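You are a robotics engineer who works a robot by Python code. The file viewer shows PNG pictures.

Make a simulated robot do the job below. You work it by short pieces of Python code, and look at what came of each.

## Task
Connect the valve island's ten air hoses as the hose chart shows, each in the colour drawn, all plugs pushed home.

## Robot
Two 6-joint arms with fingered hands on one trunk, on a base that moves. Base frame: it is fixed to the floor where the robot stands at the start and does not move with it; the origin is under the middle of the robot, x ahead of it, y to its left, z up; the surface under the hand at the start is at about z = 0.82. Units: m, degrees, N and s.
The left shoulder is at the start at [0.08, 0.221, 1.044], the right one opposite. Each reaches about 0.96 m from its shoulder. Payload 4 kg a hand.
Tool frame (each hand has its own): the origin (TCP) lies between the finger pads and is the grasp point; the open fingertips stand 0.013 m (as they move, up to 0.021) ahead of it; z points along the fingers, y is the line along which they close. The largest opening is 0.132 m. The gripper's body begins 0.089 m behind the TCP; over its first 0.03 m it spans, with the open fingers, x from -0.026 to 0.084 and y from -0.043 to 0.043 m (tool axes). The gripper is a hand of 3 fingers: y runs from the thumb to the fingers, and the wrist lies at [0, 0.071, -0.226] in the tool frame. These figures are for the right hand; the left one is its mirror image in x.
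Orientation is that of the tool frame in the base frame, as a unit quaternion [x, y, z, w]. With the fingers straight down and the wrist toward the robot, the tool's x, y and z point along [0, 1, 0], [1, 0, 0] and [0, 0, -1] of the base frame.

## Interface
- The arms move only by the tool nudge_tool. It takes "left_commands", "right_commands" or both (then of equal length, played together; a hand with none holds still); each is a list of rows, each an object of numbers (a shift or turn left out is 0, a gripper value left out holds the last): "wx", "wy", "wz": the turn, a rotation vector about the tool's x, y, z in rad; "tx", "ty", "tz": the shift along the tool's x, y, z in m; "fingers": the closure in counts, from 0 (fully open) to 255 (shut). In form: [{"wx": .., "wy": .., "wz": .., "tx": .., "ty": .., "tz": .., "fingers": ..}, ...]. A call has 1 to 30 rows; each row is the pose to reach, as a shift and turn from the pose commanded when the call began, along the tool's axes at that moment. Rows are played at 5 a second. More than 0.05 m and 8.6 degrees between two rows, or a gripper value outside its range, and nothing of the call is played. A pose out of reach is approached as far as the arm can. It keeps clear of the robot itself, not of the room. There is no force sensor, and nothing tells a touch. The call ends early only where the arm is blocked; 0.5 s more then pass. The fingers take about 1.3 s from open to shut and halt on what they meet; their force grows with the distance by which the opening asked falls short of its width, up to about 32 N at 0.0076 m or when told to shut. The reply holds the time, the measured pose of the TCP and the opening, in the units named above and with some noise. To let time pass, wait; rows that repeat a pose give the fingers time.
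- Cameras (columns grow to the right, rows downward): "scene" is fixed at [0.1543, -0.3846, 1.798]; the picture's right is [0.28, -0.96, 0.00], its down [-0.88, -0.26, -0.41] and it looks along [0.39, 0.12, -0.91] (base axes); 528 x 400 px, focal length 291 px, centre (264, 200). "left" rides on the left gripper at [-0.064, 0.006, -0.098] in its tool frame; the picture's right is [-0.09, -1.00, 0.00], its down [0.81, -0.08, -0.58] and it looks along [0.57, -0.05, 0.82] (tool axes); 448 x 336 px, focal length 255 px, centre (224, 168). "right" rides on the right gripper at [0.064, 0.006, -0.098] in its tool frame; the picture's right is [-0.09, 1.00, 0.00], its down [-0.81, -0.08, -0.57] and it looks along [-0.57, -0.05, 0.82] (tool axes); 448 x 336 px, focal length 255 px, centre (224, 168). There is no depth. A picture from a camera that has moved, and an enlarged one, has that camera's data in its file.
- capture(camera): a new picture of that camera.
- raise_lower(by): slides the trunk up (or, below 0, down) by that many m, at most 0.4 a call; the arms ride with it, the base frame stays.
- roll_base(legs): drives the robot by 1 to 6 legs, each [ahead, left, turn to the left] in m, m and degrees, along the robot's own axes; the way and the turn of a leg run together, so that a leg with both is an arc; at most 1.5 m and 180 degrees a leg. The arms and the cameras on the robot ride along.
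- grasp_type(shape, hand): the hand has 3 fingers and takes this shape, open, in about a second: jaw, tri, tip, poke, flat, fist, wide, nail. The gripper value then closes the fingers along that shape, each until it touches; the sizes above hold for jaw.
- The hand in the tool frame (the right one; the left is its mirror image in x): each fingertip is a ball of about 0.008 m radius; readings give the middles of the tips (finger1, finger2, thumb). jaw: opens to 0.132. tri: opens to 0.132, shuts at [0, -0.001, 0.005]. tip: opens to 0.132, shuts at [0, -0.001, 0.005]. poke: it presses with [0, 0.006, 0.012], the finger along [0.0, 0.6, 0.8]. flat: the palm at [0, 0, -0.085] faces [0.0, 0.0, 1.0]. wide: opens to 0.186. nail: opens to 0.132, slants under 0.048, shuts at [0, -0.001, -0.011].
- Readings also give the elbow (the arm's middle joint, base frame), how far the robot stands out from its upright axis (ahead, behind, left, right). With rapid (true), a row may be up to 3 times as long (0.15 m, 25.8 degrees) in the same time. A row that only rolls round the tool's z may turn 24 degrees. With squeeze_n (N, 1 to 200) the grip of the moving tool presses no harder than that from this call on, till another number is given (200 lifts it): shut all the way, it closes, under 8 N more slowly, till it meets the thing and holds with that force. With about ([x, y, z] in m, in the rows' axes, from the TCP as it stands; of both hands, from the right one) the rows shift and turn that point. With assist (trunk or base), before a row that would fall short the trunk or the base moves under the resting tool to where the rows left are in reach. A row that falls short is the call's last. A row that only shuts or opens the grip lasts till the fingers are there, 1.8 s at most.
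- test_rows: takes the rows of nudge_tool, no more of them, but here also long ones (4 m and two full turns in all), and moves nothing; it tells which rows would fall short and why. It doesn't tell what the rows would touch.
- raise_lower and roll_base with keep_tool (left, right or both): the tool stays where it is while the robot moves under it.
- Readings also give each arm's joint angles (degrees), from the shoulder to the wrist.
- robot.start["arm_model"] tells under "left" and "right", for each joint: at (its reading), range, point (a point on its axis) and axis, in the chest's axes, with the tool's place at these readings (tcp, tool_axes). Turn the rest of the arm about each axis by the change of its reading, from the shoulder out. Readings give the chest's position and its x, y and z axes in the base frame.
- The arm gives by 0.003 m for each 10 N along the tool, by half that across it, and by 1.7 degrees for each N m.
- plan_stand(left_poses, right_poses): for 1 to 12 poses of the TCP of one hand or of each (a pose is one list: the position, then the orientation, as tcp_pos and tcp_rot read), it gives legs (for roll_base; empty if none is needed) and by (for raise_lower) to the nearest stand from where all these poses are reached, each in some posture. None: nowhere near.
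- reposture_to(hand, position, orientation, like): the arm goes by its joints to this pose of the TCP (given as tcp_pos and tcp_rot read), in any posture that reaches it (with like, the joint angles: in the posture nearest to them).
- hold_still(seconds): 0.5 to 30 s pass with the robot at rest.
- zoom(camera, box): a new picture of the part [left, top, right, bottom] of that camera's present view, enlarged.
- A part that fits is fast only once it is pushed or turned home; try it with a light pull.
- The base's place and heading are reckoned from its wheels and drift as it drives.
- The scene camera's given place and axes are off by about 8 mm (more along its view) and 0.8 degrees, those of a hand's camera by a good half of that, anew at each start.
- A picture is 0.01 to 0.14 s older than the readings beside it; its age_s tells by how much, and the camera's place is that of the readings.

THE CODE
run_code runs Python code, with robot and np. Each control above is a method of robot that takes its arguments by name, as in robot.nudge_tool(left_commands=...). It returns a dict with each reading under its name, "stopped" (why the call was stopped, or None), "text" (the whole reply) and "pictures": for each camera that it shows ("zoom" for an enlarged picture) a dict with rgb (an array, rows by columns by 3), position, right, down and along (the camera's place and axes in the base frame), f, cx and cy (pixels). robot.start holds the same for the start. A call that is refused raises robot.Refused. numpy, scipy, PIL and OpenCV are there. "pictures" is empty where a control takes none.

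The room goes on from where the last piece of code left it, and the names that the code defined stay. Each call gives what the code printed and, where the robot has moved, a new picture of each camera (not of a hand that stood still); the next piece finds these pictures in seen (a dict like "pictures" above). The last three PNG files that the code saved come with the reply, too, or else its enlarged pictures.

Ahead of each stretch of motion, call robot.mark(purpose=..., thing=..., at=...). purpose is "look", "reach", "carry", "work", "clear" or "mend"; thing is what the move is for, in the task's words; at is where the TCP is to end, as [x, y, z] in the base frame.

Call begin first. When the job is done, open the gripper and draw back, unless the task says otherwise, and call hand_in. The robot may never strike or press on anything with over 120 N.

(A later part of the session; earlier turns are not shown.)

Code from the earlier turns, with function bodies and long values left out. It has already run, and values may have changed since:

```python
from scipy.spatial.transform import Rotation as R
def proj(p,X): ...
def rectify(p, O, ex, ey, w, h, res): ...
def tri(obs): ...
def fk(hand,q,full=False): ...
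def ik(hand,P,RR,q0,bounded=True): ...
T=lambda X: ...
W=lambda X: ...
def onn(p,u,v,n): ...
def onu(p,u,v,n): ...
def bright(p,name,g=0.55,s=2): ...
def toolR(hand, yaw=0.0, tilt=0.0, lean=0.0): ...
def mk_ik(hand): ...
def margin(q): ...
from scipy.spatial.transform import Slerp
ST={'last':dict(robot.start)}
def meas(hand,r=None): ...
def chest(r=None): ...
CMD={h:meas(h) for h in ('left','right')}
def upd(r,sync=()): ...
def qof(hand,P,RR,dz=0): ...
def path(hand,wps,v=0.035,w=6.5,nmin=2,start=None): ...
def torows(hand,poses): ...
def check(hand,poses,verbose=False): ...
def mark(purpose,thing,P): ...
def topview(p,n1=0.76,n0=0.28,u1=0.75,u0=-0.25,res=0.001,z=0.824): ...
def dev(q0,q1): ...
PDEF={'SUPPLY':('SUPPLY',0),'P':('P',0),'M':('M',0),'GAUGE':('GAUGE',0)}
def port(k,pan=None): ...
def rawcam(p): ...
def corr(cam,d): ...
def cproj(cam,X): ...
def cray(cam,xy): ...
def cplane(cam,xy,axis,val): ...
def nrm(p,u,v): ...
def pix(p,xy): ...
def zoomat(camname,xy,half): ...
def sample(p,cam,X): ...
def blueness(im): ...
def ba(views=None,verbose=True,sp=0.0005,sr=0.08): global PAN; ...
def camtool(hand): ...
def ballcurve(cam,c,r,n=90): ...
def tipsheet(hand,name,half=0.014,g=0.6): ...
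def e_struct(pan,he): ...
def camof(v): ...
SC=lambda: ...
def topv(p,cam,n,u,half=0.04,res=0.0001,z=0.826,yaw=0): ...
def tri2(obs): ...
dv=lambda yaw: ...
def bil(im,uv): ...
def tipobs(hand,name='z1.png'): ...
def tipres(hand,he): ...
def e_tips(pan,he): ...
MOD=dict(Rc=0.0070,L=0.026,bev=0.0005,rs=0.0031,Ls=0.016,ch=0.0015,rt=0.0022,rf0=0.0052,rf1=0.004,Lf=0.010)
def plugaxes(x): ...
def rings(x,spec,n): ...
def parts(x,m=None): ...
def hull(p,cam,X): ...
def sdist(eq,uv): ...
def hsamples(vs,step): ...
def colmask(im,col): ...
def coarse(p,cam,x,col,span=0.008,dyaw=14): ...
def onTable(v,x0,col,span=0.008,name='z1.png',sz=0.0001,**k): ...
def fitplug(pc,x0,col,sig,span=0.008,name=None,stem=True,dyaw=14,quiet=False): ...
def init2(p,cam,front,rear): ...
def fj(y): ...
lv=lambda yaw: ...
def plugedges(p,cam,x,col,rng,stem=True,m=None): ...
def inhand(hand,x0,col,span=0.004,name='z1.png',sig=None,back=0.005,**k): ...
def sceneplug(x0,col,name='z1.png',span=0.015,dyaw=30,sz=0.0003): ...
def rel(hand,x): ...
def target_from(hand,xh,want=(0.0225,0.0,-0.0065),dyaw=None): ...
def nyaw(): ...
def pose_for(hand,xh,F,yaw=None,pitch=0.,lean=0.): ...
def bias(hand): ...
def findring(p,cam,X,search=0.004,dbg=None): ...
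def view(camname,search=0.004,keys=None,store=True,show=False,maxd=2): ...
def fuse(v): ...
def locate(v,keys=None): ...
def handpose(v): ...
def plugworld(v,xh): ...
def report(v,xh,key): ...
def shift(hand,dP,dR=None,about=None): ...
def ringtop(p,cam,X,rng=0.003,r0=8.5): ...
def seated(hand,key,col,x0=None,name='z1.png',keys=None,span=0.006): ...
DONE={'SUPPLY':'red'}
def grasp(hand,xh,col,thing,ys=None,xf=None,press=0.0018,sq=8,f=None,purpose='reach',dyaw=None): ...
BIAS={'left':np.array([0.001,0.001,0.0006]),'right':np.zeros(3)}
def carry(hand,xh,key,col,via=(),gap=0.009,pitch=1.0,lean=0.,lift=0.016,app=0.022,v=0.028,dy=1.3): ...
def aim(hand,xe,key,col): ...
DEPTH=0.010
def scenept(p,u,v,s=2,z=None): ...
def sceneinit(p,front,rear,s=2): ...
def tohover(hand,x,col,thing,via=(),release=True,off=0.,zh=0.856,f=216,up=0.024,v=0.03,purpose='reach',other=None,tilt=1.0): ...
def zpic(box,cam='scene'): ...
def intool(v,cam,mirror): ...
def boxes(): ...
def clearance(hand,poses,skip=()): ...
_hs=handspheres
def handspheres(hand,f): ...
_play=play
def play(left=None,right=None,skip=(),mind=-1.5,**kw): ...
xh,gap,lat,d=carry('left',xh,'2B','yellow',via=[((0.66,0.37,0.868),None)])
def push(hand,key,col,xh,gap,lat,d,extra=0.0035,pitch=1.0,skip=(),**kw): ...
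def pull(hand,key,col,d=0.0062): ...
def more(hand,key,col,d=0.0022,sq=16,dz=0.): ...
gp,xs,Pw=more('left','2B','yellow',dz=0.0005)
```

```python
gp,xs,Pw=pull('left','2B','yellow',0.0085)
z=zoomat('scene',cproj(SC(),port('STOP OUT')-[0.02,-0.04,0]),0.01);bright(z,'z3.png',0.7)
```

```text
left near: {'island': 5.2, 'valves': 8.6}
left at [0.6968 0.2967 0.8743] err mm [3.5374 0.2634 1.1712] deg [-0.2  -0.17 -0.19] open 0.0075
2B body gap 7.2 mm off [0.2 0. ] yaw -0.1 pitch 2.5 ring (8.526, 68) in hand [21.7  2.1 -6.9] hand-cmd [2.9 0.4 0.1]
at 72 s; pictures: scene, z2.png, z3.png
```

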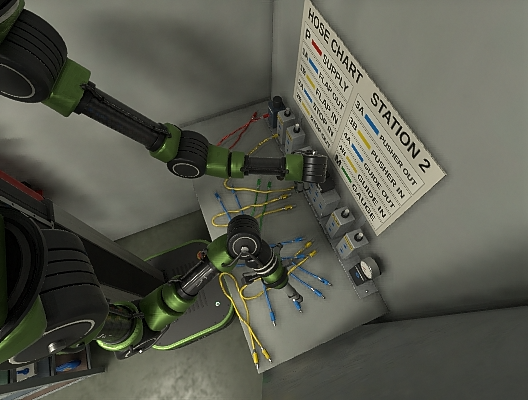

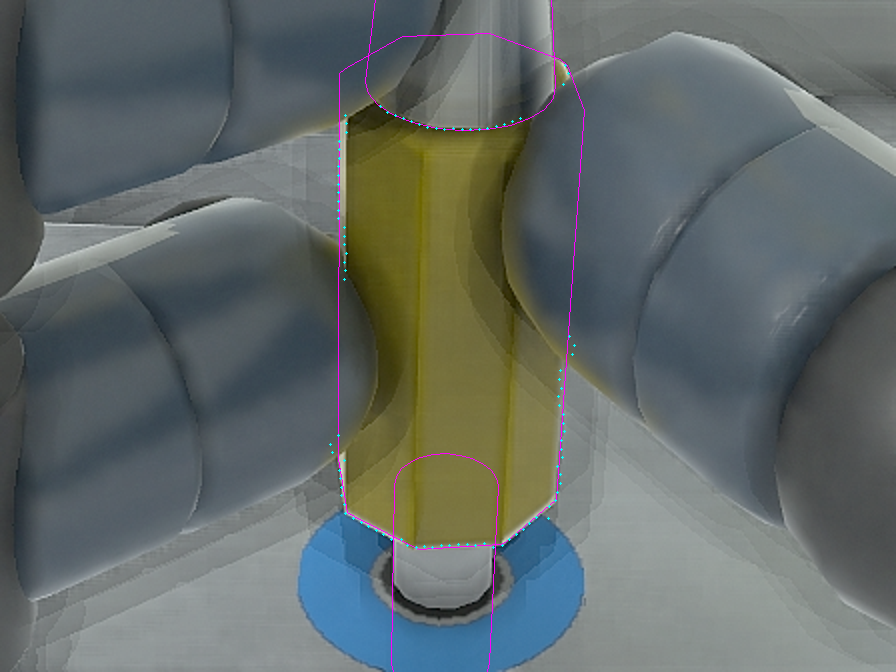

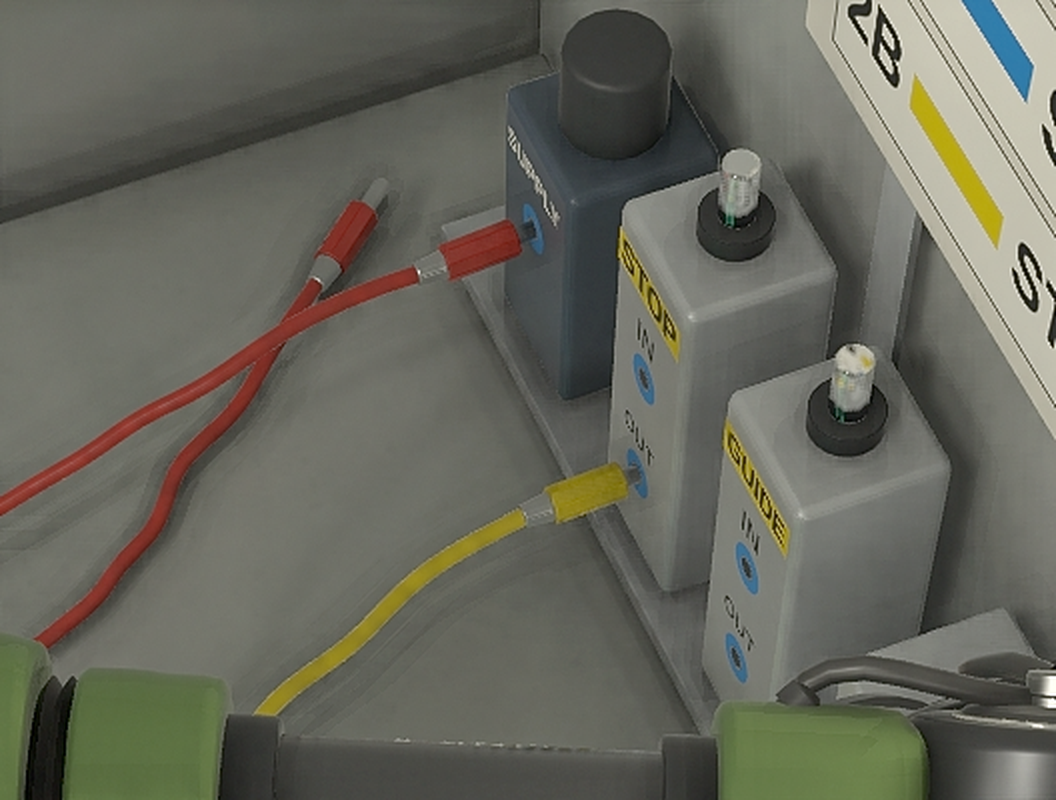

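```python
nn=dv(nyaw());S=port('2B');piv=S+nn*0.004-np.array([0.0029,0.0004,0.0001])
dR=R.from_rotvec(np.radians(3.2)*lv(nyaw())).as_matrix()
Pq,Rq=shift('left',np.zeros(3),dR,piv);print(Pq-CMD['left'][0],plugaxes([0,0,0,0,2.5,0])[:,0],dR@plugaxes([0,0,0,0,2.5,0])[:,0])
pl=path('left',[(Pq+nn*0.002,Rq,255,0.002),(Pq+nn*0.0075,Rq,255,0.002)])
mark('work','yellow hose plug into 2B',pl[-1][0])
r=play(left=pl+[pl[-1]]*2,mind=-6,squeeze_n=18);print(r['left_fingertips'])
gp,xs,Pw=seated('left','2B','yellow')
```

```text
[ 0.0004 -0.      0.0018] [0.999  0.     0.0436] [ 0.9999 -0.     -0.0122]
left near: {'island': 0.7, 'valves': 2.5}
left at [0.6987 0.2959 0.8747] err mm [-2.422  -0.4254 -0.2706] deg [ 0.18  0.46 -0.24] open 0.0076
[[-0.0123, 0.0087, 0.0046], [0.0119, 0.0107, 0.0048], [-0.0005, -0.011, 0.0029]]
2B body gap 5.4 mm off [0.1 0. ] yaw -0.1 pitch 1.7 ring (8.51, 68) in hand [21.4  1.9 -6.4] hand-cmd [-2.5  0.5 -0.8]
at 74 s; pictures: scene, left, z1.png
```

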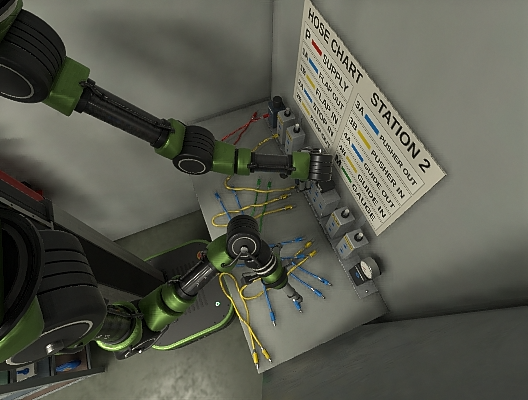

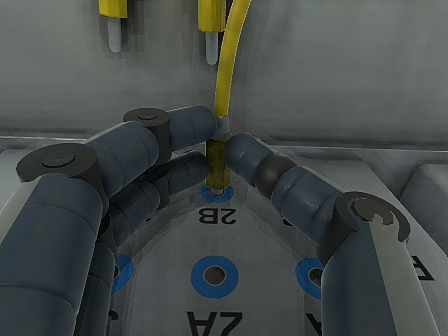

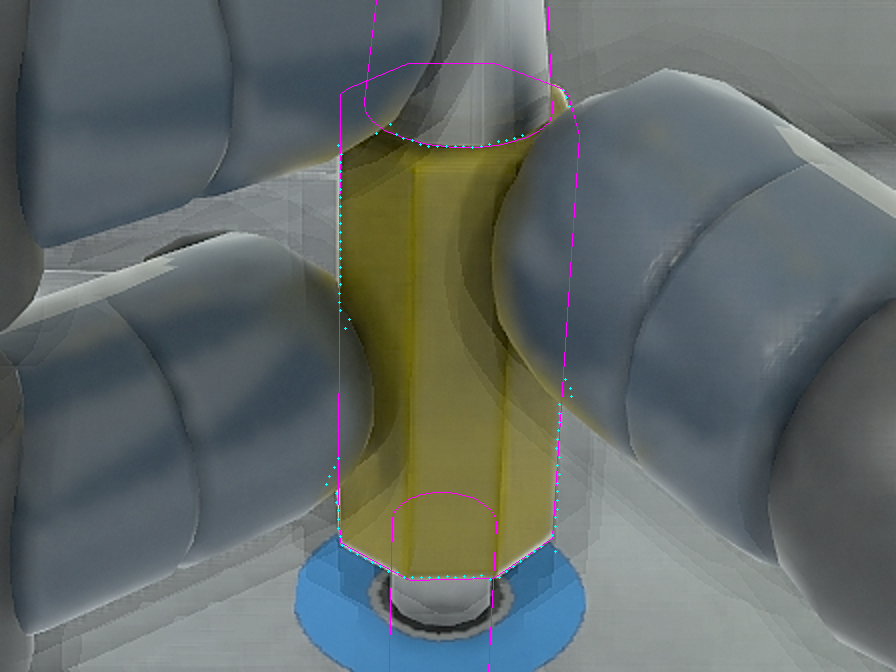

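```python
P,RR=CMD['left'];lu=lv(nyaw());up=np.array([0,0,1.])
pl=[(P+nn*0.0008+up*0.0008,RR,255),(P+nn*0.0012+up*0.0015+lu*0.0008,RR,255),(P+nn*0.0012+up*0.0015+lu*0.0008,RR,255),(P+nn*0.0015+up*0.0015-lu*0.0008,RR,255),(P+nn*0.0015+up*0.0015-lu*0.0008,RR,255),(P+nn*0.0015+up*0.0018,RR,255),(P+nn*0.0015+up*0.0018,RR,255)]
mark('work','yellow hose plug into 2B',pl[-1][0])
r=play(left=pl,mind=-6);print(r['left_fingertips'])
gp,xs,Pw=seated('left','2B','yellow')
```

```text
left near: {'island': -0.7, 'valves': 1.8}
left at [0.704  0.2967 0.8776] err mm [1.3302 0.3596 0.8294] deg [ 0.17  0.2  -0.19] open 0.0076
[[-0.0111, 0.008, 0.0044], [0.0123, 0.0101, 0.0043], [-0.0005, -0.011, 0.0029]]
2B body gap 5.1 mm off [0.1 0. ] yaw 0.1 pitch 2.0 ring (8.474, 61) in hand [17.3  2.4 -9.2] hand-cmd [ 0.3 -0.2  0.1]
at 76 s; pictures: scene, left, z1.png
```

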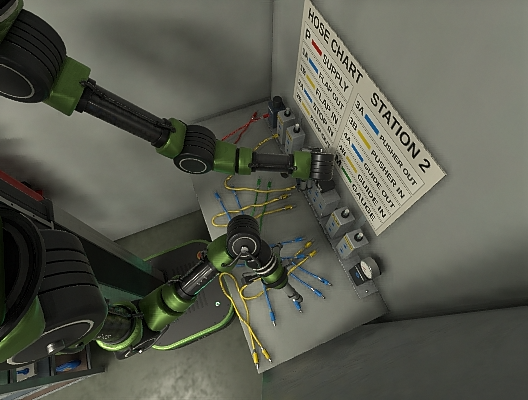

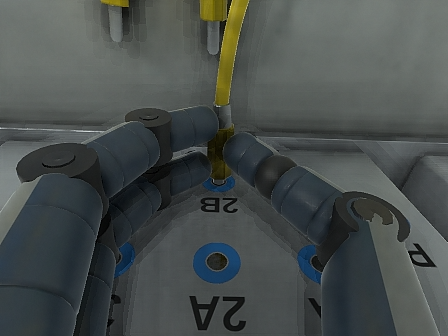

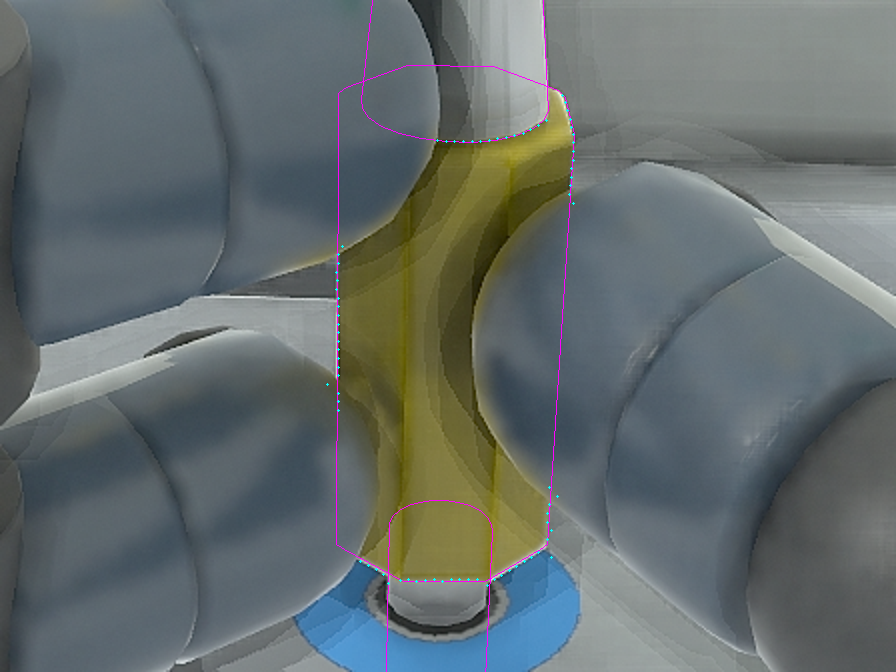

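```python
P,RR=CMD['left'];Pw_=Pw
Rn=toolR('left',nyaw()-2.5,1.5);Hn=Rn@toolR('left').T
F=port('2B')-nn*gp
Pn=F-Hn@np.array([0.0245,0.002,-0.0042])-np.array([0.0013,0.0003,0.0002])
mark('mend','yellow hose plug in 2B',Pn)
play(left=[(P,RR,212),(P,RR,212)],mind=-6)
r=play(left=path('left',[(Pn,Rn,212,0.005)]),mind=-6);print(r['left_fingertips'])
gp,xs,Pw=seated('left','2B','yellow')
v=view('left',0.003,store=False,keys=['1A','2A','3A','1B','3B']);cam=locate(v);z=zoomat('left',cproj(cam,port('2B')-nn*0.018),0.15)
x=fitplug([(z,cam)],np.r_[port('2B')-nn*gp,nyaw(),0,-10],'yellow',[0.003,0.001,0.001,5,5,600],0,'z2.png',stem=False);print((x[:3]-port('2B'))*1e3)
```

```text
left near: {'island': -0.7, 'valves': 1.9}
left at [0.7044 0.2964 0.8773] err mm [1.7817 0.1226 0.5294] deg [ 0.22  0.1  -0.24] open 0.022
left near: {'island': 1.3, 'valves': 3.5}
left at [0.6953 0.2958 0.8703] err mm [ 1.107  -0.6737 -0.1916] deg [ 0.03  0.22 -0.11] open 0.022
[[-0.0118, 0.0174, 0.0045], [0.012, 0.0187, 0.0044], [-0.0005, -0.0205, 0.0034]]
2B body gap 5.0 mm off [0.3 0. ] yaw -0.1 pitch 2.3 ring (8.517, 68) in hand [25.5  2.9 -3.7] hand-cmd [ 0.4 -0.2 -0.2]
plug [0.7203 0.2977 0.8673] yaw -0.8 pitch 2.4 roll -3 n [130, 0, 28] med res 0.36 score None
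[-5.0538  0.3838  0.1743]
at 78 s; pictures: scene, left, z1.png, z2.png
```

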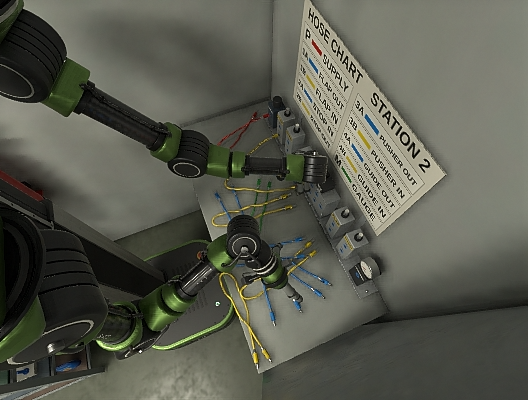

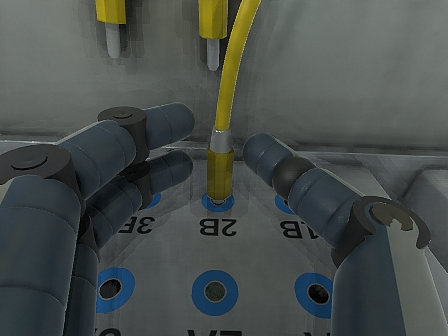

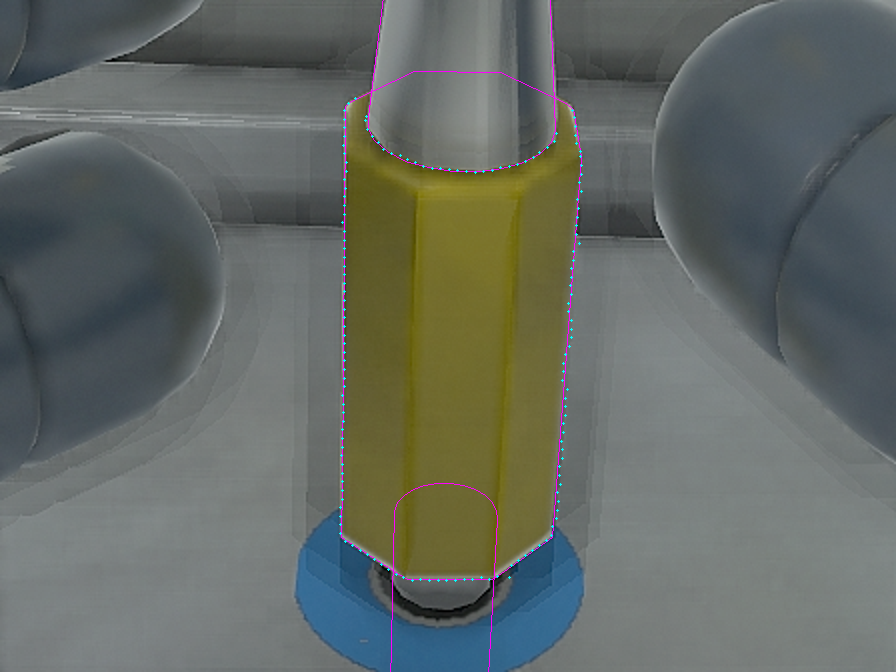

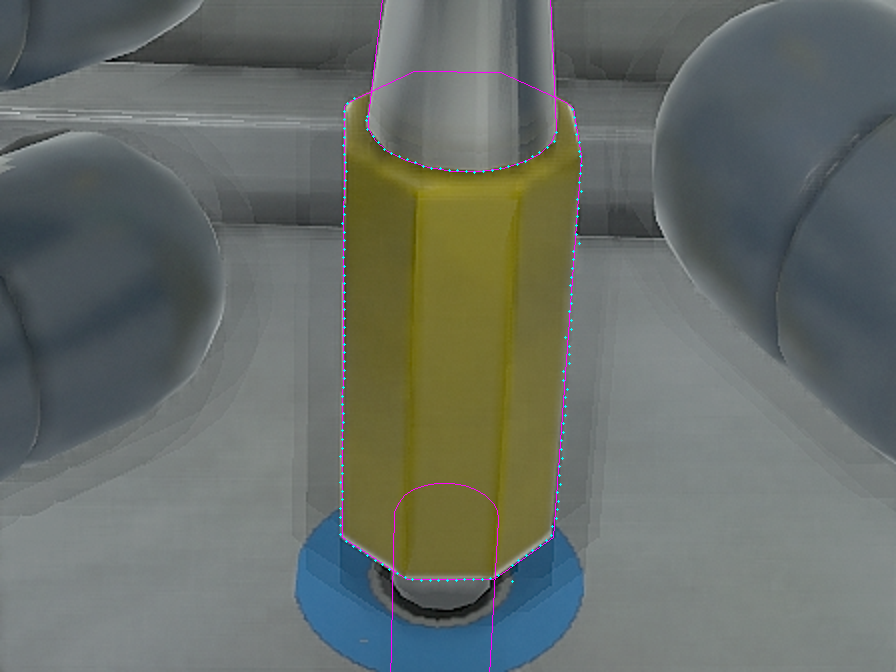

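```python
def pitchfit(hand,key,col,gp,roll=0,name='z2.png'):
    v=view(hand,0.003,store=False,keys=[k for k in PDEF if k not in DONE and k!=key]);cam=locate(v);S=port(key)
    z=zoomat(hand,cproj(cam,S),0.1);o=ringtop(z,cam,S)
    if o: v['obs'][key]=o[0];v['size'][key]=(o[2]*1e-3/np.linalg.norm(o[1]-cam[0]),60);cam=locate(v);S=cplane(cam,o[0],0,S[0])
    z=zoomat(hand,cproj(cam,S-dv(nyaw())*0.018),0.15)
    x=fitplug([(z,cam)],np.r_[S-dv(nyaw())*gp,nyaw(),0,roll],col,[0.003,0.0005,0.0004,5,5,600],0,name,stem=False,quiet=True)
    P,RR=handpose(v)
    print('free fit: off',((x[:3]-S)*1e3).round(2),'yaw %.1f pitch %.1f'%(x[3]-nyaw(),x[4]),'hand rel. socket',((P-S)*1e3).round(2))
    return x
pitchfit('left','2B','yellow',gp);
P,RR=CMD['left'];piv=port('2B')+nn*0.005-np.array([0.0005,-0.0002,-0.0002])
P=P+nn*0.0008+lu*0.0005
dR=R.from_rotvec(np.radians(2.0)*lv(nyaw())).as_matrix();Pq=piv+dR@(P-piv)+[0,0,0.0005];Rq=dR@RR
mark('work','yellow hose plug into 2B',Pq)
r=play(left=[(P,RR,255),(P,RR,255),((P+Pq)/2,Slerp([0,1],R.from_matrix([RR,Rq]))(0.5).as_matrix(),255),(Pq,Rq,255)],mind=-6,squeeze_n=12);print(r['left_fingertips'])
gp,xs,Pw=seated('left','2B','yellow');pitchfit('left','2B','yellow',gp);
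```

```text
free fit: off [-4.97  0.31  0.06] yaw -0.0 pitch 2.5 hand rel. socket [-30.7   -1.11   3.15]
left near: {'island': 7.5, 'valves': 7.0}
left at [0.6958 0.2967 0.8708] err mm [ 0.643  -0.2585 -1.4042] deg [ 0.08  0.01 -0.11] open 0.0093
[[-0.0121, 0.0093, 0.0049], [0.0119, 0.0113, 0.0053], [0.0002, -0.0134, 0.0022]]
2B body gap 4.4 mm off [0.4 0. ] yaw -1.3 pitch 0.9 ring (8.524, 68) in hand [25.4  1.9 -4.5] hand-cmd [ 0.3  0.4 -0.4]
free fit: off [-4.47  0.38  0.08] yaw -1.3 pitch 0.7 hand rel. socket [-29.85  -0.     4.73]
at 80 s; pictures: scene, left, z1.png, z2.png
```

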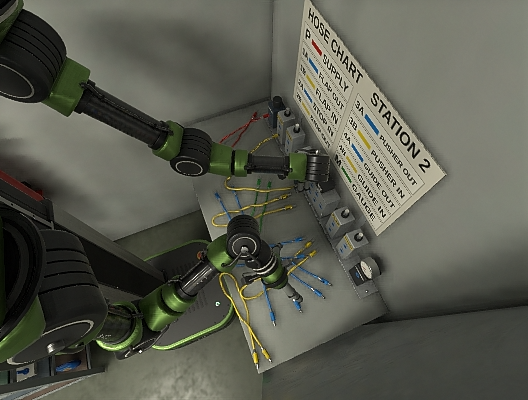

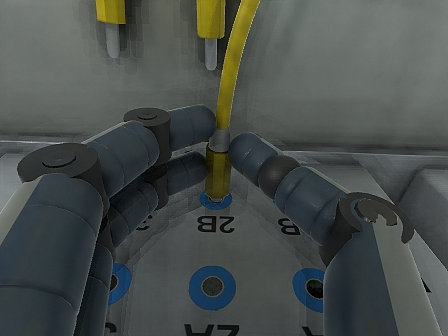

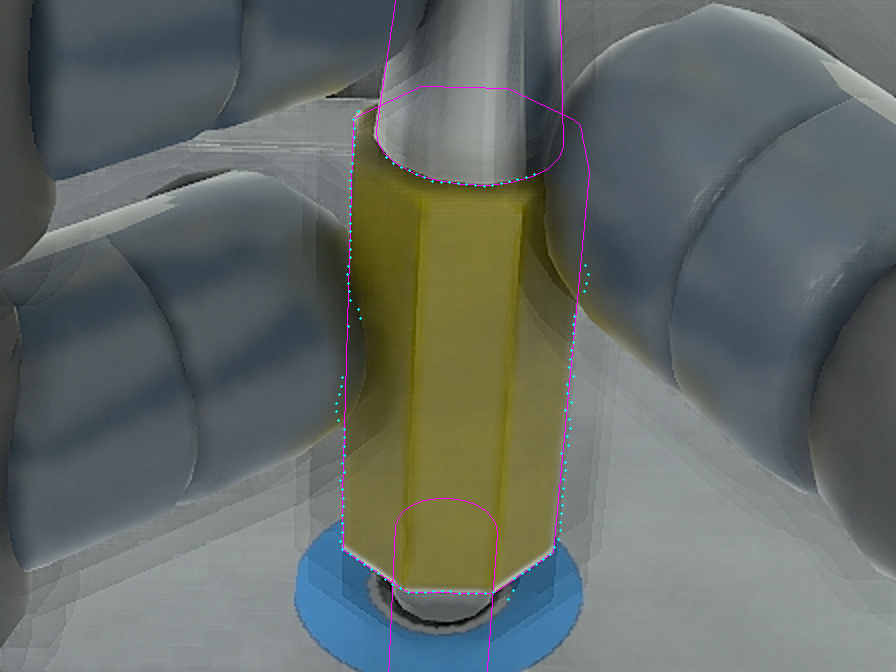

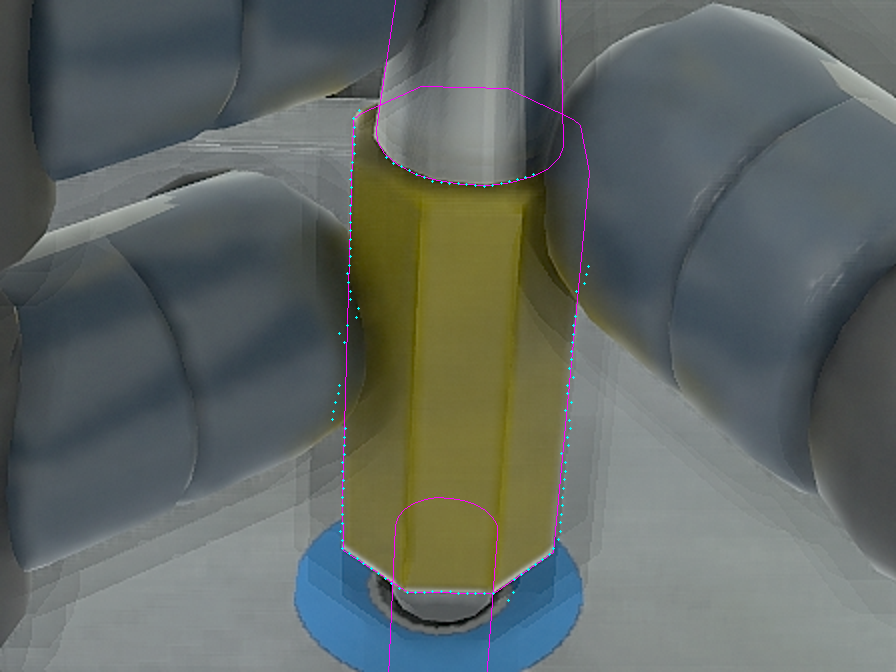

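```python
P,RR=CMD['left'];P1=P-lu*0.0006+up*0.0004;P2=P1+nn*0.004+up*0.0003
mark('work','yellow hose plug into 2B',P2)
r=play(left=[(P1,RR,255),(P1+(P2-P1)*0.33,RR,255),(P1+(P2-P1)*0.66,RR,255),(P2,RR,255)],mind=-6);print(r['left_fingertips'])
gp,xs,Pw=seated('left','2B','yellow');pitchfit('left','2B','yellow',gp);
```

```text
left near: {'island': 3.5, 'valves': 5.1}
left at [0.6959 0.2963 0.8724] err mm [-3.3044 -0.028  -0.5042] deg [ 0.2   0.31 -0.01] open 0.0093
[[-0.0121, 0.0093, 0.0049], [0.0119, 0.0113, 0.0053], [0.0002, -0.0134, 0.0022]]
2B body gap 4.3 mm off [0.2 0. ] yaw -0.7 pitch 0.9 ring (8.522, 68) in hand [24.9  2.1 -4.3] hand-cmd [-3.1  0.6 -1.1]
free fit: off [-4.37  0.26  0.06] yaw -0.7 pitch 0.9 hand rel. socket [-29.26  -0.45   4.68]
at 81 s; pictures: scene, z1.png, z2.png
```

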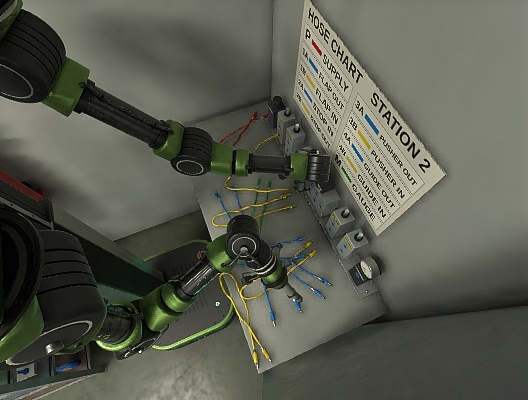

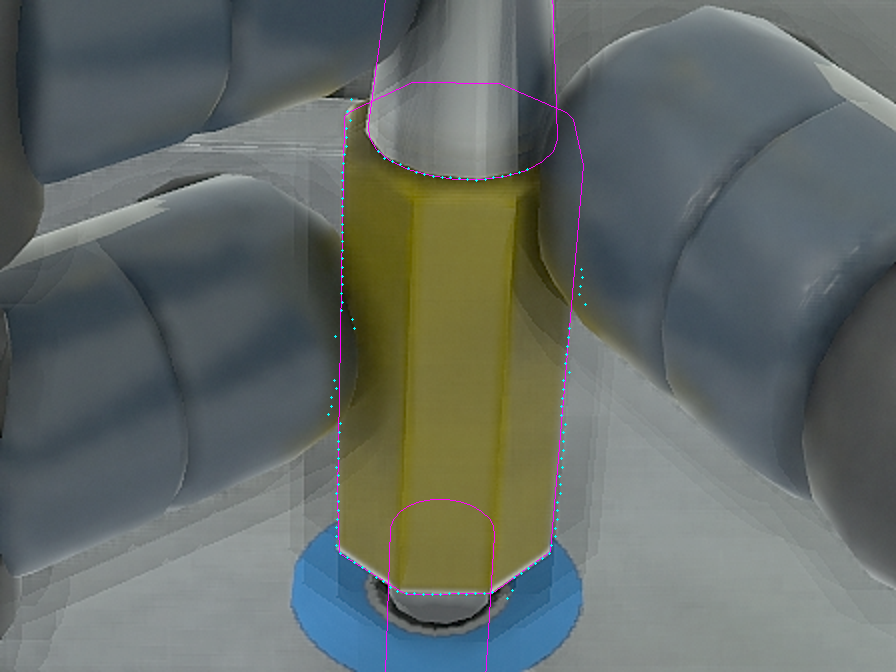

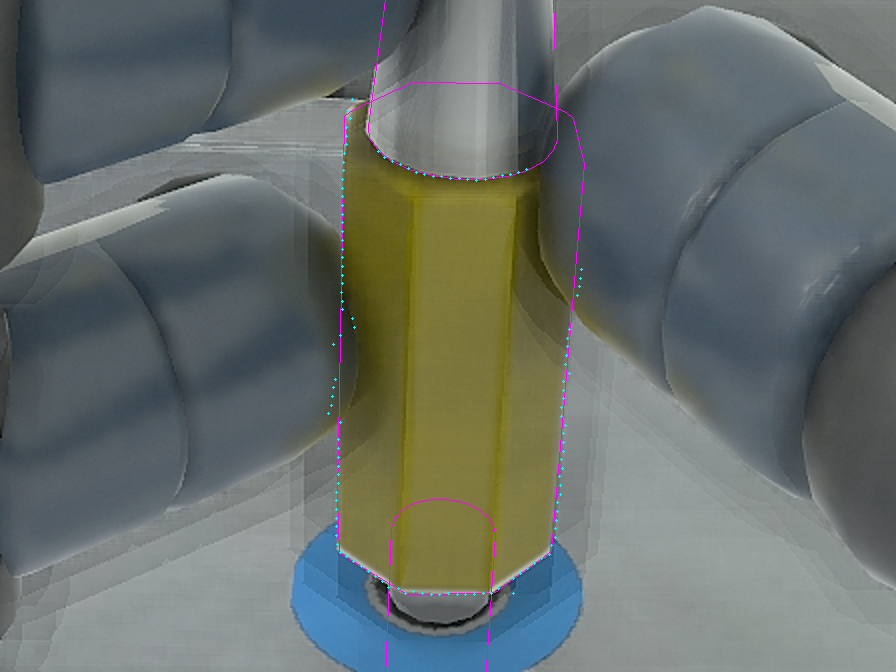

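```python
P,RR=CMD['left'];P2=P-nn*0.0065-up*0.0006
mark('work','yellow hose plug in 2B: light pull',P2)
r=play(left=path('left',[(P2,RR,255,0.003)]),mind=-6);print(r['left_fingertips'])
gp,xs,Pw=seated('left','2B','yellow');pitchfit('left','2B','yellow',gp);
```

```text
left near: {'island': 4.6, 'valves': 6.1}
left at [0.6951 0.2954 0.8718] err mm [ 2.4398 -1.0458 -0.5042] deg [ 0.13 -0.1  -0.01] open 0.0093
[[-0.0121, 0.0093, 0.0049], [0.0119, 0.0113, 0.0053], [0.0002, -0.0134, 0.0022]]
2B body gap 4.2 mm off [0.1 0. ] yaw -0.1 pitch 0.7 ring (8.527, 68) in hand [25.9  2.4 -4.7] hand-cmd [ 2.5  0.2 -0.3]
free fit: off [-4.36  0.11  0.1 ] yaw -0.1 pitch 0.5 hand rel. socket [-30.23  -0.79   4.91]
at 90 s; pictures: scene, z1.png, z2.png
```

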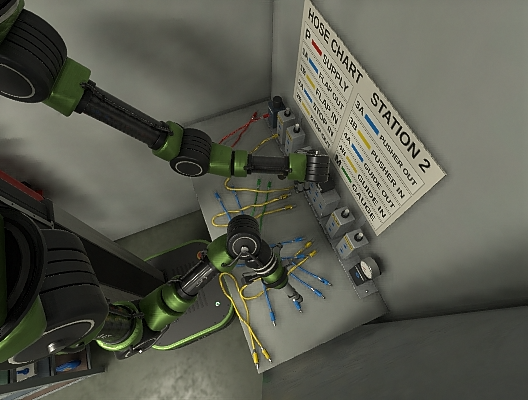

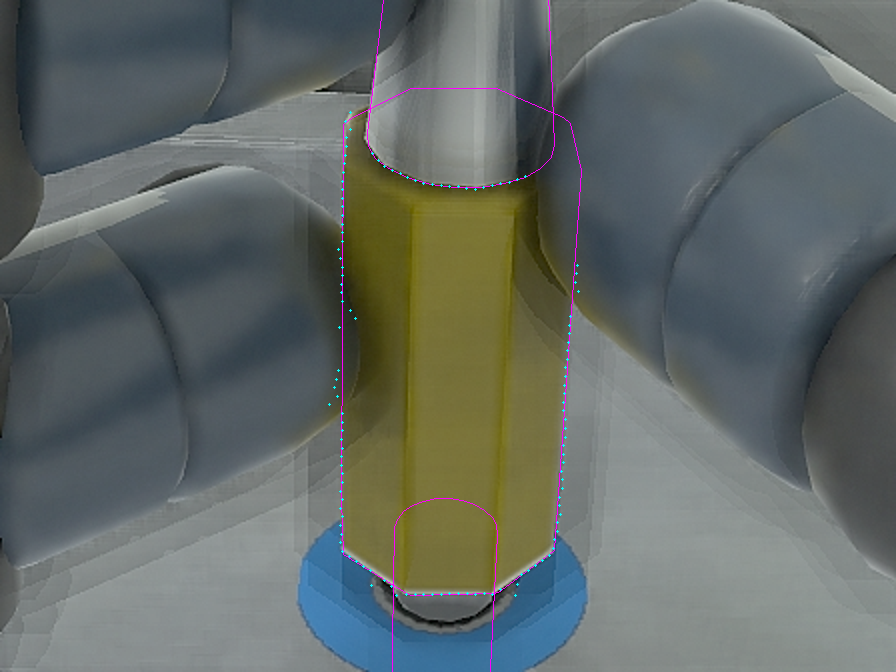

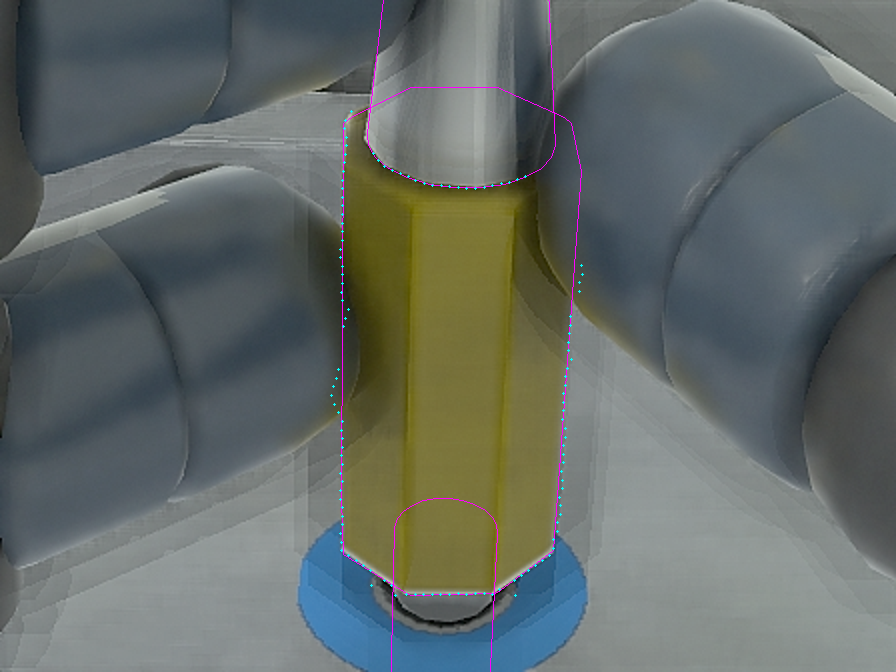

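```python
P,RR=CMD['left'];P1=P+nn*0.002-up*0.0003;P2=P+nn*0.011+up*0.0012
mark('work','yellow hose plug into 2B',P2)
r=play(left=[(P1,RR,255),(P1,RR,255)]+path('left',[(P2,RR,255,0.002)],start=(P1,RR)),mind=-8,squeeze_n=26);print(r['left_fingertips'])
gp,xs,Pw=seated('left','2B','yellow');pitchfit('left','2B','yellow',gp);
```

```text
left near: {'island': -0.9, 'valves': 1.0}
left at [0.6984 0.2971 0.8722] err mm [-5.2538  0.7968 -1.3042] deg [ 0.22  0.82 -0.16] open 0.0094
[[-0.0121, 0.0093, 0.0049], [0.0119, 0.0113, 0.0053], [0.0, -0.0121, 0.0026]]
2B body gap 2.7 mm off [0.1 0. ] yaw -0.2 pitch 0.5 ring (8.522, 68) in hand [25.2  2.1 -4.6] hand-cmd [-6.1  0.6 -1.3]
free fit: off [-2.22  0.34  0.04] yaw 0.0 pitch 1.5 hand rel. socket [-27.68  -0.5    5.11]
at 100 s; pictures: scene, z1.png, z2.png
```

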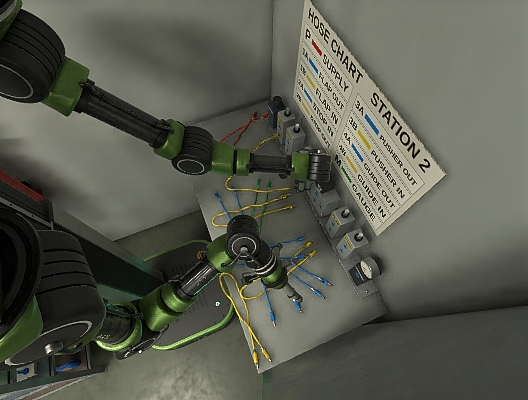

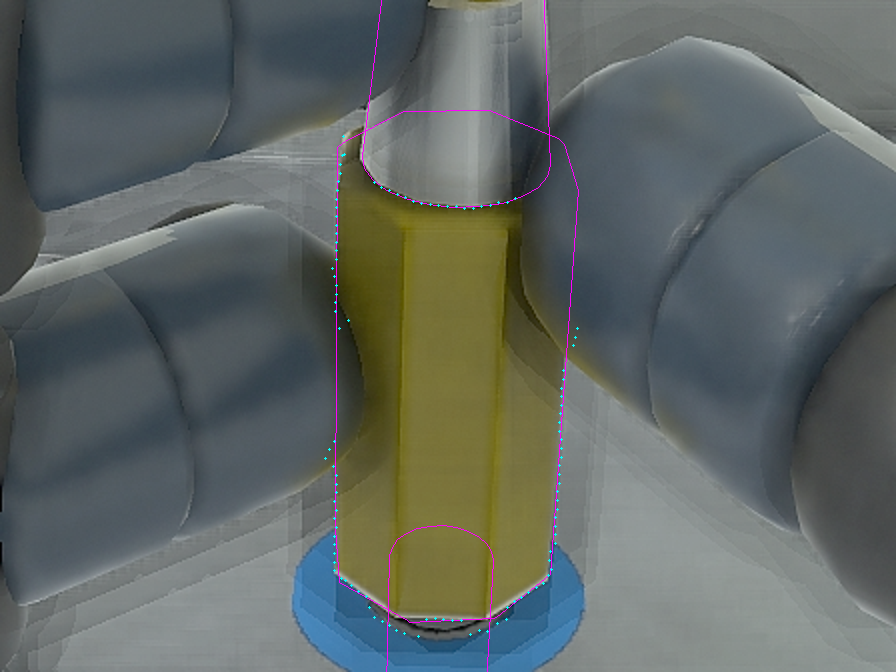

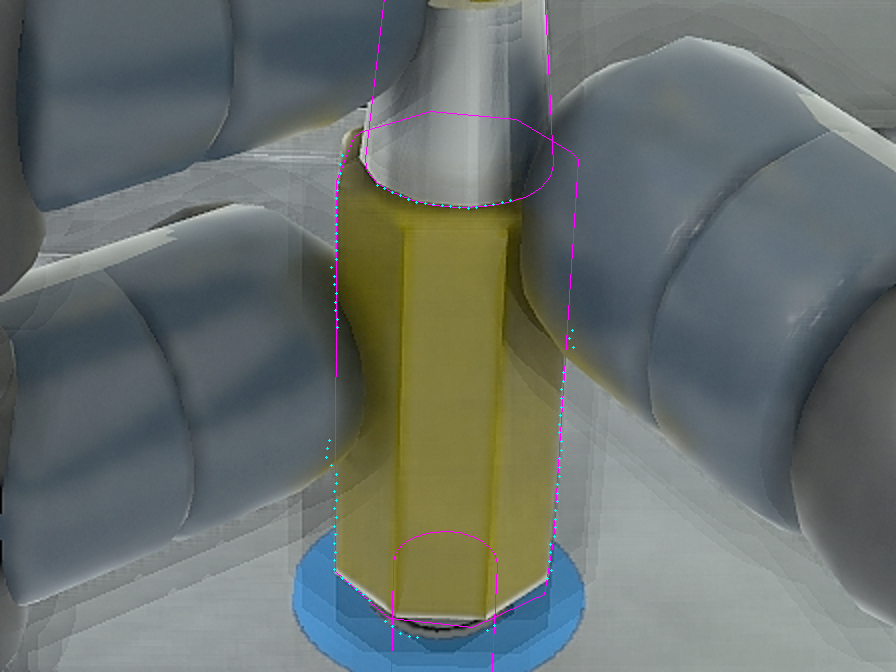

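```python
P,RR=CMD['left'];P2=P+nn*0.004+up*0.0002
mark('work','yellow hose plug into 2B',P2)
r=play(left=path('left',[(P2,RR,255,0.0015)]),mind=-12);print(r['left_fingertips'])
gp,xs,Pw=seated('left','2B','yellow')
```

```text
left near: {'island': -4.8, 'valves': -2.6}
left at [0.7016 0.2958 0.8713] err mm [-6.0596 -0.4503 -2.4042] deg [ 0.27  0.72 -0.16] open 0.0095
[[-0.0121, 0.0093, 0.0049], [0.0119, 0.0113, 0.0053], [0.0, -0.0121, 0.0026]]
2B body gap -0.7 mm off [0. 0.] yaw -0.2 pitch 0.9 ring (8.514, 68) in hand [24.5  2.  -3.5] hand-cmd [-6.1  0.6 -2.5]
at 104 s; pictures: scene, z1.png
```

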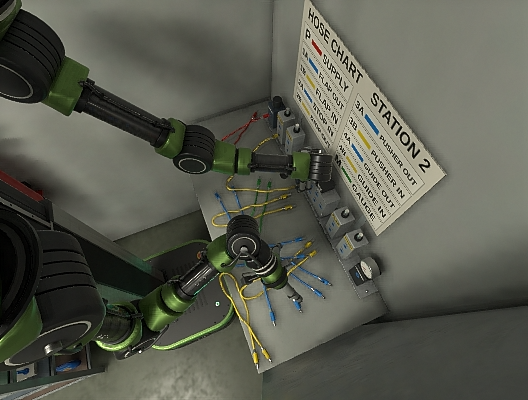

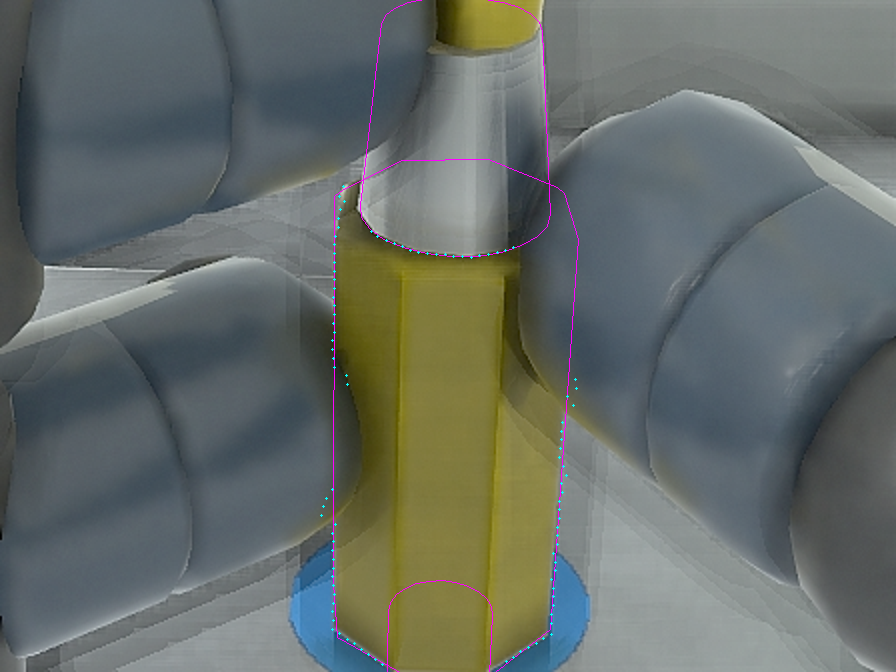

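```python
def seated(hand,key,col,x0=None,name='z1.png',keys=None,quiet=False):
    v=view(hand,0.003,store=False,keys=[k for k in (keys or PDEF) if k!=key and k not in DONE]);fuse(v);cam=locate(v);S=port(key)
    z=zoomat(hand,cproj(cam,S),0.1);o=ringtop(z,cam,S)
    if o and o[3]>30: v['obs'][key]=o[0];v['size'][key]=(o[2]*1e-3/np.linalg.norm(o[1]-cam[0]),60);cam=locate(v);S=cplane(cam,o[0],0,S[0])
    nn=dv(nyaw());P,RR=handpose(v);gq=np.clip((S-P)@nn-0.024,0,0.02)
    z=zoomat(hand,cproj(cam,S-nn*(0.0115+gq*0.6)+[0,0,0.005]),0.15)
    gs=np.arange(-0.003,0.024,0.0001);cm=colmask(bil(z['rgb'],pix(z,cproj(cam,S-gs[:,None]*nn+[0,0,0.0063]))[None])[0],col)
    ok=np.nonzero(np.convolve(cm>0.45,np.ones(30),'valid')>=30)[0]
    g0=gs[ok[0]] if x0 is None and len(ok) else (x0 or 0.0)
    x=fitplug([(z,cam)],np.r_[S-nn*g0,nyaw(),0.5,0],col,[0.003,0.0003,0.0002,2.5,2.5,600],0,name,stem=False,quiet=True)
    H=toolR(hand)@RR.T;xh=H@(x[:3]-P);dd=H@plugaxes(x)[:,0];xh=np.r_[xh,np.degrees(np.arctan2(dd[1],dd[0])),np.degrees(np.arcsin(dd[2])),x[5]]
    print(key,'body gap %.1f mm'%((S-x[:3])@nn*1e3),'off',((x[:3]-S)[1:]*1e3).round(1),'yaw %.1f pitch %.1f'%(x[3]-nyaw(),x[4]),'ring',o and o[2:],'in hand',(xh[:3]*1e3).round(1),xh[3:5].round(1),'hand-socket',((P-S)*1e3).round(1),'hand-cmd',((P-CMD[hand][0])*1e3).round(1))
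    ST['seat']=x
    return (S-x[:3])@nn,xh,P
seated('left','2B','yellow',name=None)
P,RR=CMD['left'];P2=P+nn*0.0016
mark('work','yellow hose plug into 2B',P2)
r=play(left=[(P2,RR,255)],mind=-12);print(r['left_fingertips'])
gp,xs,Pw=seated('left','2B','yellow')
```

```text
2B body gap -0.6 mm off [-0.  0.] yaw -0.2 pitch 0.6 ring (8.515, 68) in hand [24.3  2.  -3.5] [2.4 1.8] hand-socket [-23.7  -0.6   4. ] hand-cmd [-6.   0.6 -2.6]
left near: {'island': -6.3, 'valves': -4.0}
left at [0.702  0.2958 0.8711] err mm [-7.3004 -0.4627 -2.6042] deg [ 0.22  0.82 -0.16] open 0.0095
[[-0.0121, 0.0093, 0.0049], [0.0119, 0.0113, 0.0053], [0.0, -0.0121, 0.0026]]
2B body gap -0.5 mm off [-0.  0.] yaw -0.2 pitch 0.4 ring (8.515, 68) in hand [24.1  2.  -3.5] [2.4 1.7] hand-socket [-23.5  -0.6   4. ] hand-cmd [-7.4  0.6 -2.5]
at 115 s; pictures: scene, z1.png
```

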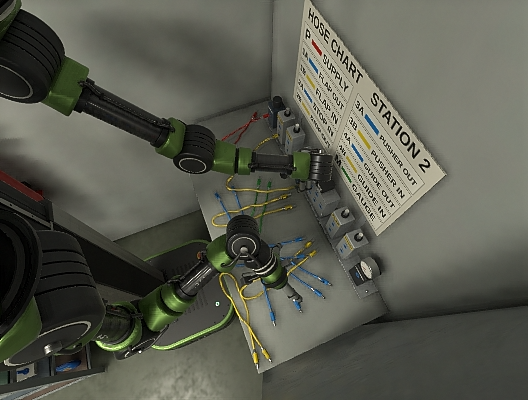

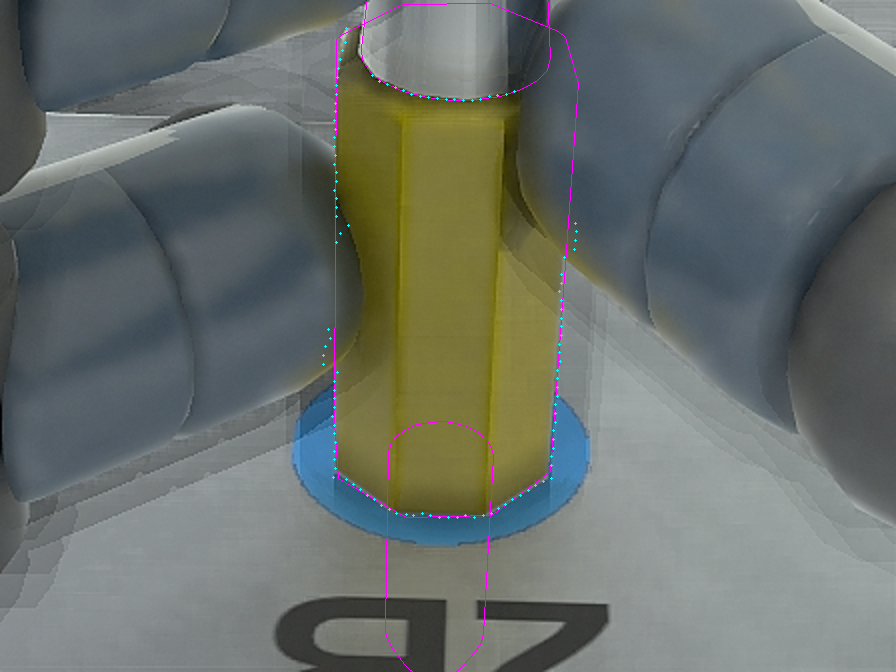

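```python
P,RR=CMD['left'];P2=P-nn*0.0103-up*0.002
mark('work','yellow hose plug in 2B: light pull',P2)
r=play(left=path('left',[(P2,RR,255,0.004)]),mind=-12)
gp,xs,Pw=seated('left','2B','yellow',name='z2.png')
DONE['2B']='yellow'
def sg(hand): return 1 if hand=='left' else -1
def letgo(hand,f=212,back=0.0015):
    P0,R0=CMD[hand];Pn=P0+dv(nyaw())*back;mark('clear','plug pushed home',Pn+[-0.006,0,0.024])
    play(**{hand:[(Pn,R0,f),(Pn,R0,f)]},mind=-6)
    return [(Pn+[-0.006,0,0.024],R0,f,0.012)]
def toplug(hand,key,col,gap,wps,tilt=4.0,purpose='mend'):
    nn=dv(nyaw());Rn=toolR(hand,nyaw()-2.5*sg(hand),tilt);Hn=Rn@toolR(hand).T
    Pn=port(key)-nn*gap-Hn@np.array([0.0248,0.002*sg(hand),-0.0038])-BIAS[hand]
    pl=path(hand,wps+[(Pn+[-0.004,0,0.035],Rn,212),(Pn,Rn,212,0.012)]);mark(purpose,col+' hose plug in '+key,Pn)
    r=play(**{hand:pl},skip=['plug '+key]);print(r[hand+'_fingertips'])
    return seated(hand,key,col)
if gp<0.001:
    w=letgo('left')
    gp,xs,Pw=toplug('left','STOP OUT','yellow',0.0056,w+[(np.array([0.675,0.41,0.915]),toolR('left',-3,2),212)])
```

```text
left near: {'island': -5.2, 'valves': -3.0}
left at [0.701  0.2966 0.8723] err mm [2.0513 0.298  0.5958] deg [ 0.13 -0.1  -0.11] open 0.0095
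2B body gap -0.5 mm off [0.  0.1] yaw 0.2 pitch 0.3 ring (8.516, 68) in hand [25.3  2.2 -4. ] [2.8 0.6] hand-socket [-24.8  -0.7   4.2] hand-cmd [ 1.5  0.3 -0.4]
left near: {'island': 2.2, 'valves': 3.5, 'plug 2B': 3.5}
left at [0.6994 0.2966 0.8718] err mm [-1.0104  0.2957  0.0958] deg [ 0.19  0.06 -0.16] open 0.0225
left near: {'STOP': 9.0, 'island': 3.3, 'valves': 6.0, 'plug 2B': 3.5}
left at [0.6989 0.5335 0.8696] err mm [2.1042 1.4053 0.9565] deg [ 0.05  0.15 -0.16] open 0.0225
[[-0.0121, 0.0188, 0.0044], [0.0124, 0.0192, 0.0052], [-0.0009, -0.0212, 0.0041]]
STOP OUT body gap 5.8 mm off [-0.2 -0. ] yaw 1.6 pitch 1.8 ring (8.484, 68) in hand [23.6  1.1 -2.9] [ 4.2 -2. ] hand-socket [-29.6   0.    1.3] hand-cmd [ 2.1  1.6 -0.1]
at 125 s; pictures: scene, left, z2.png, z1.png
```

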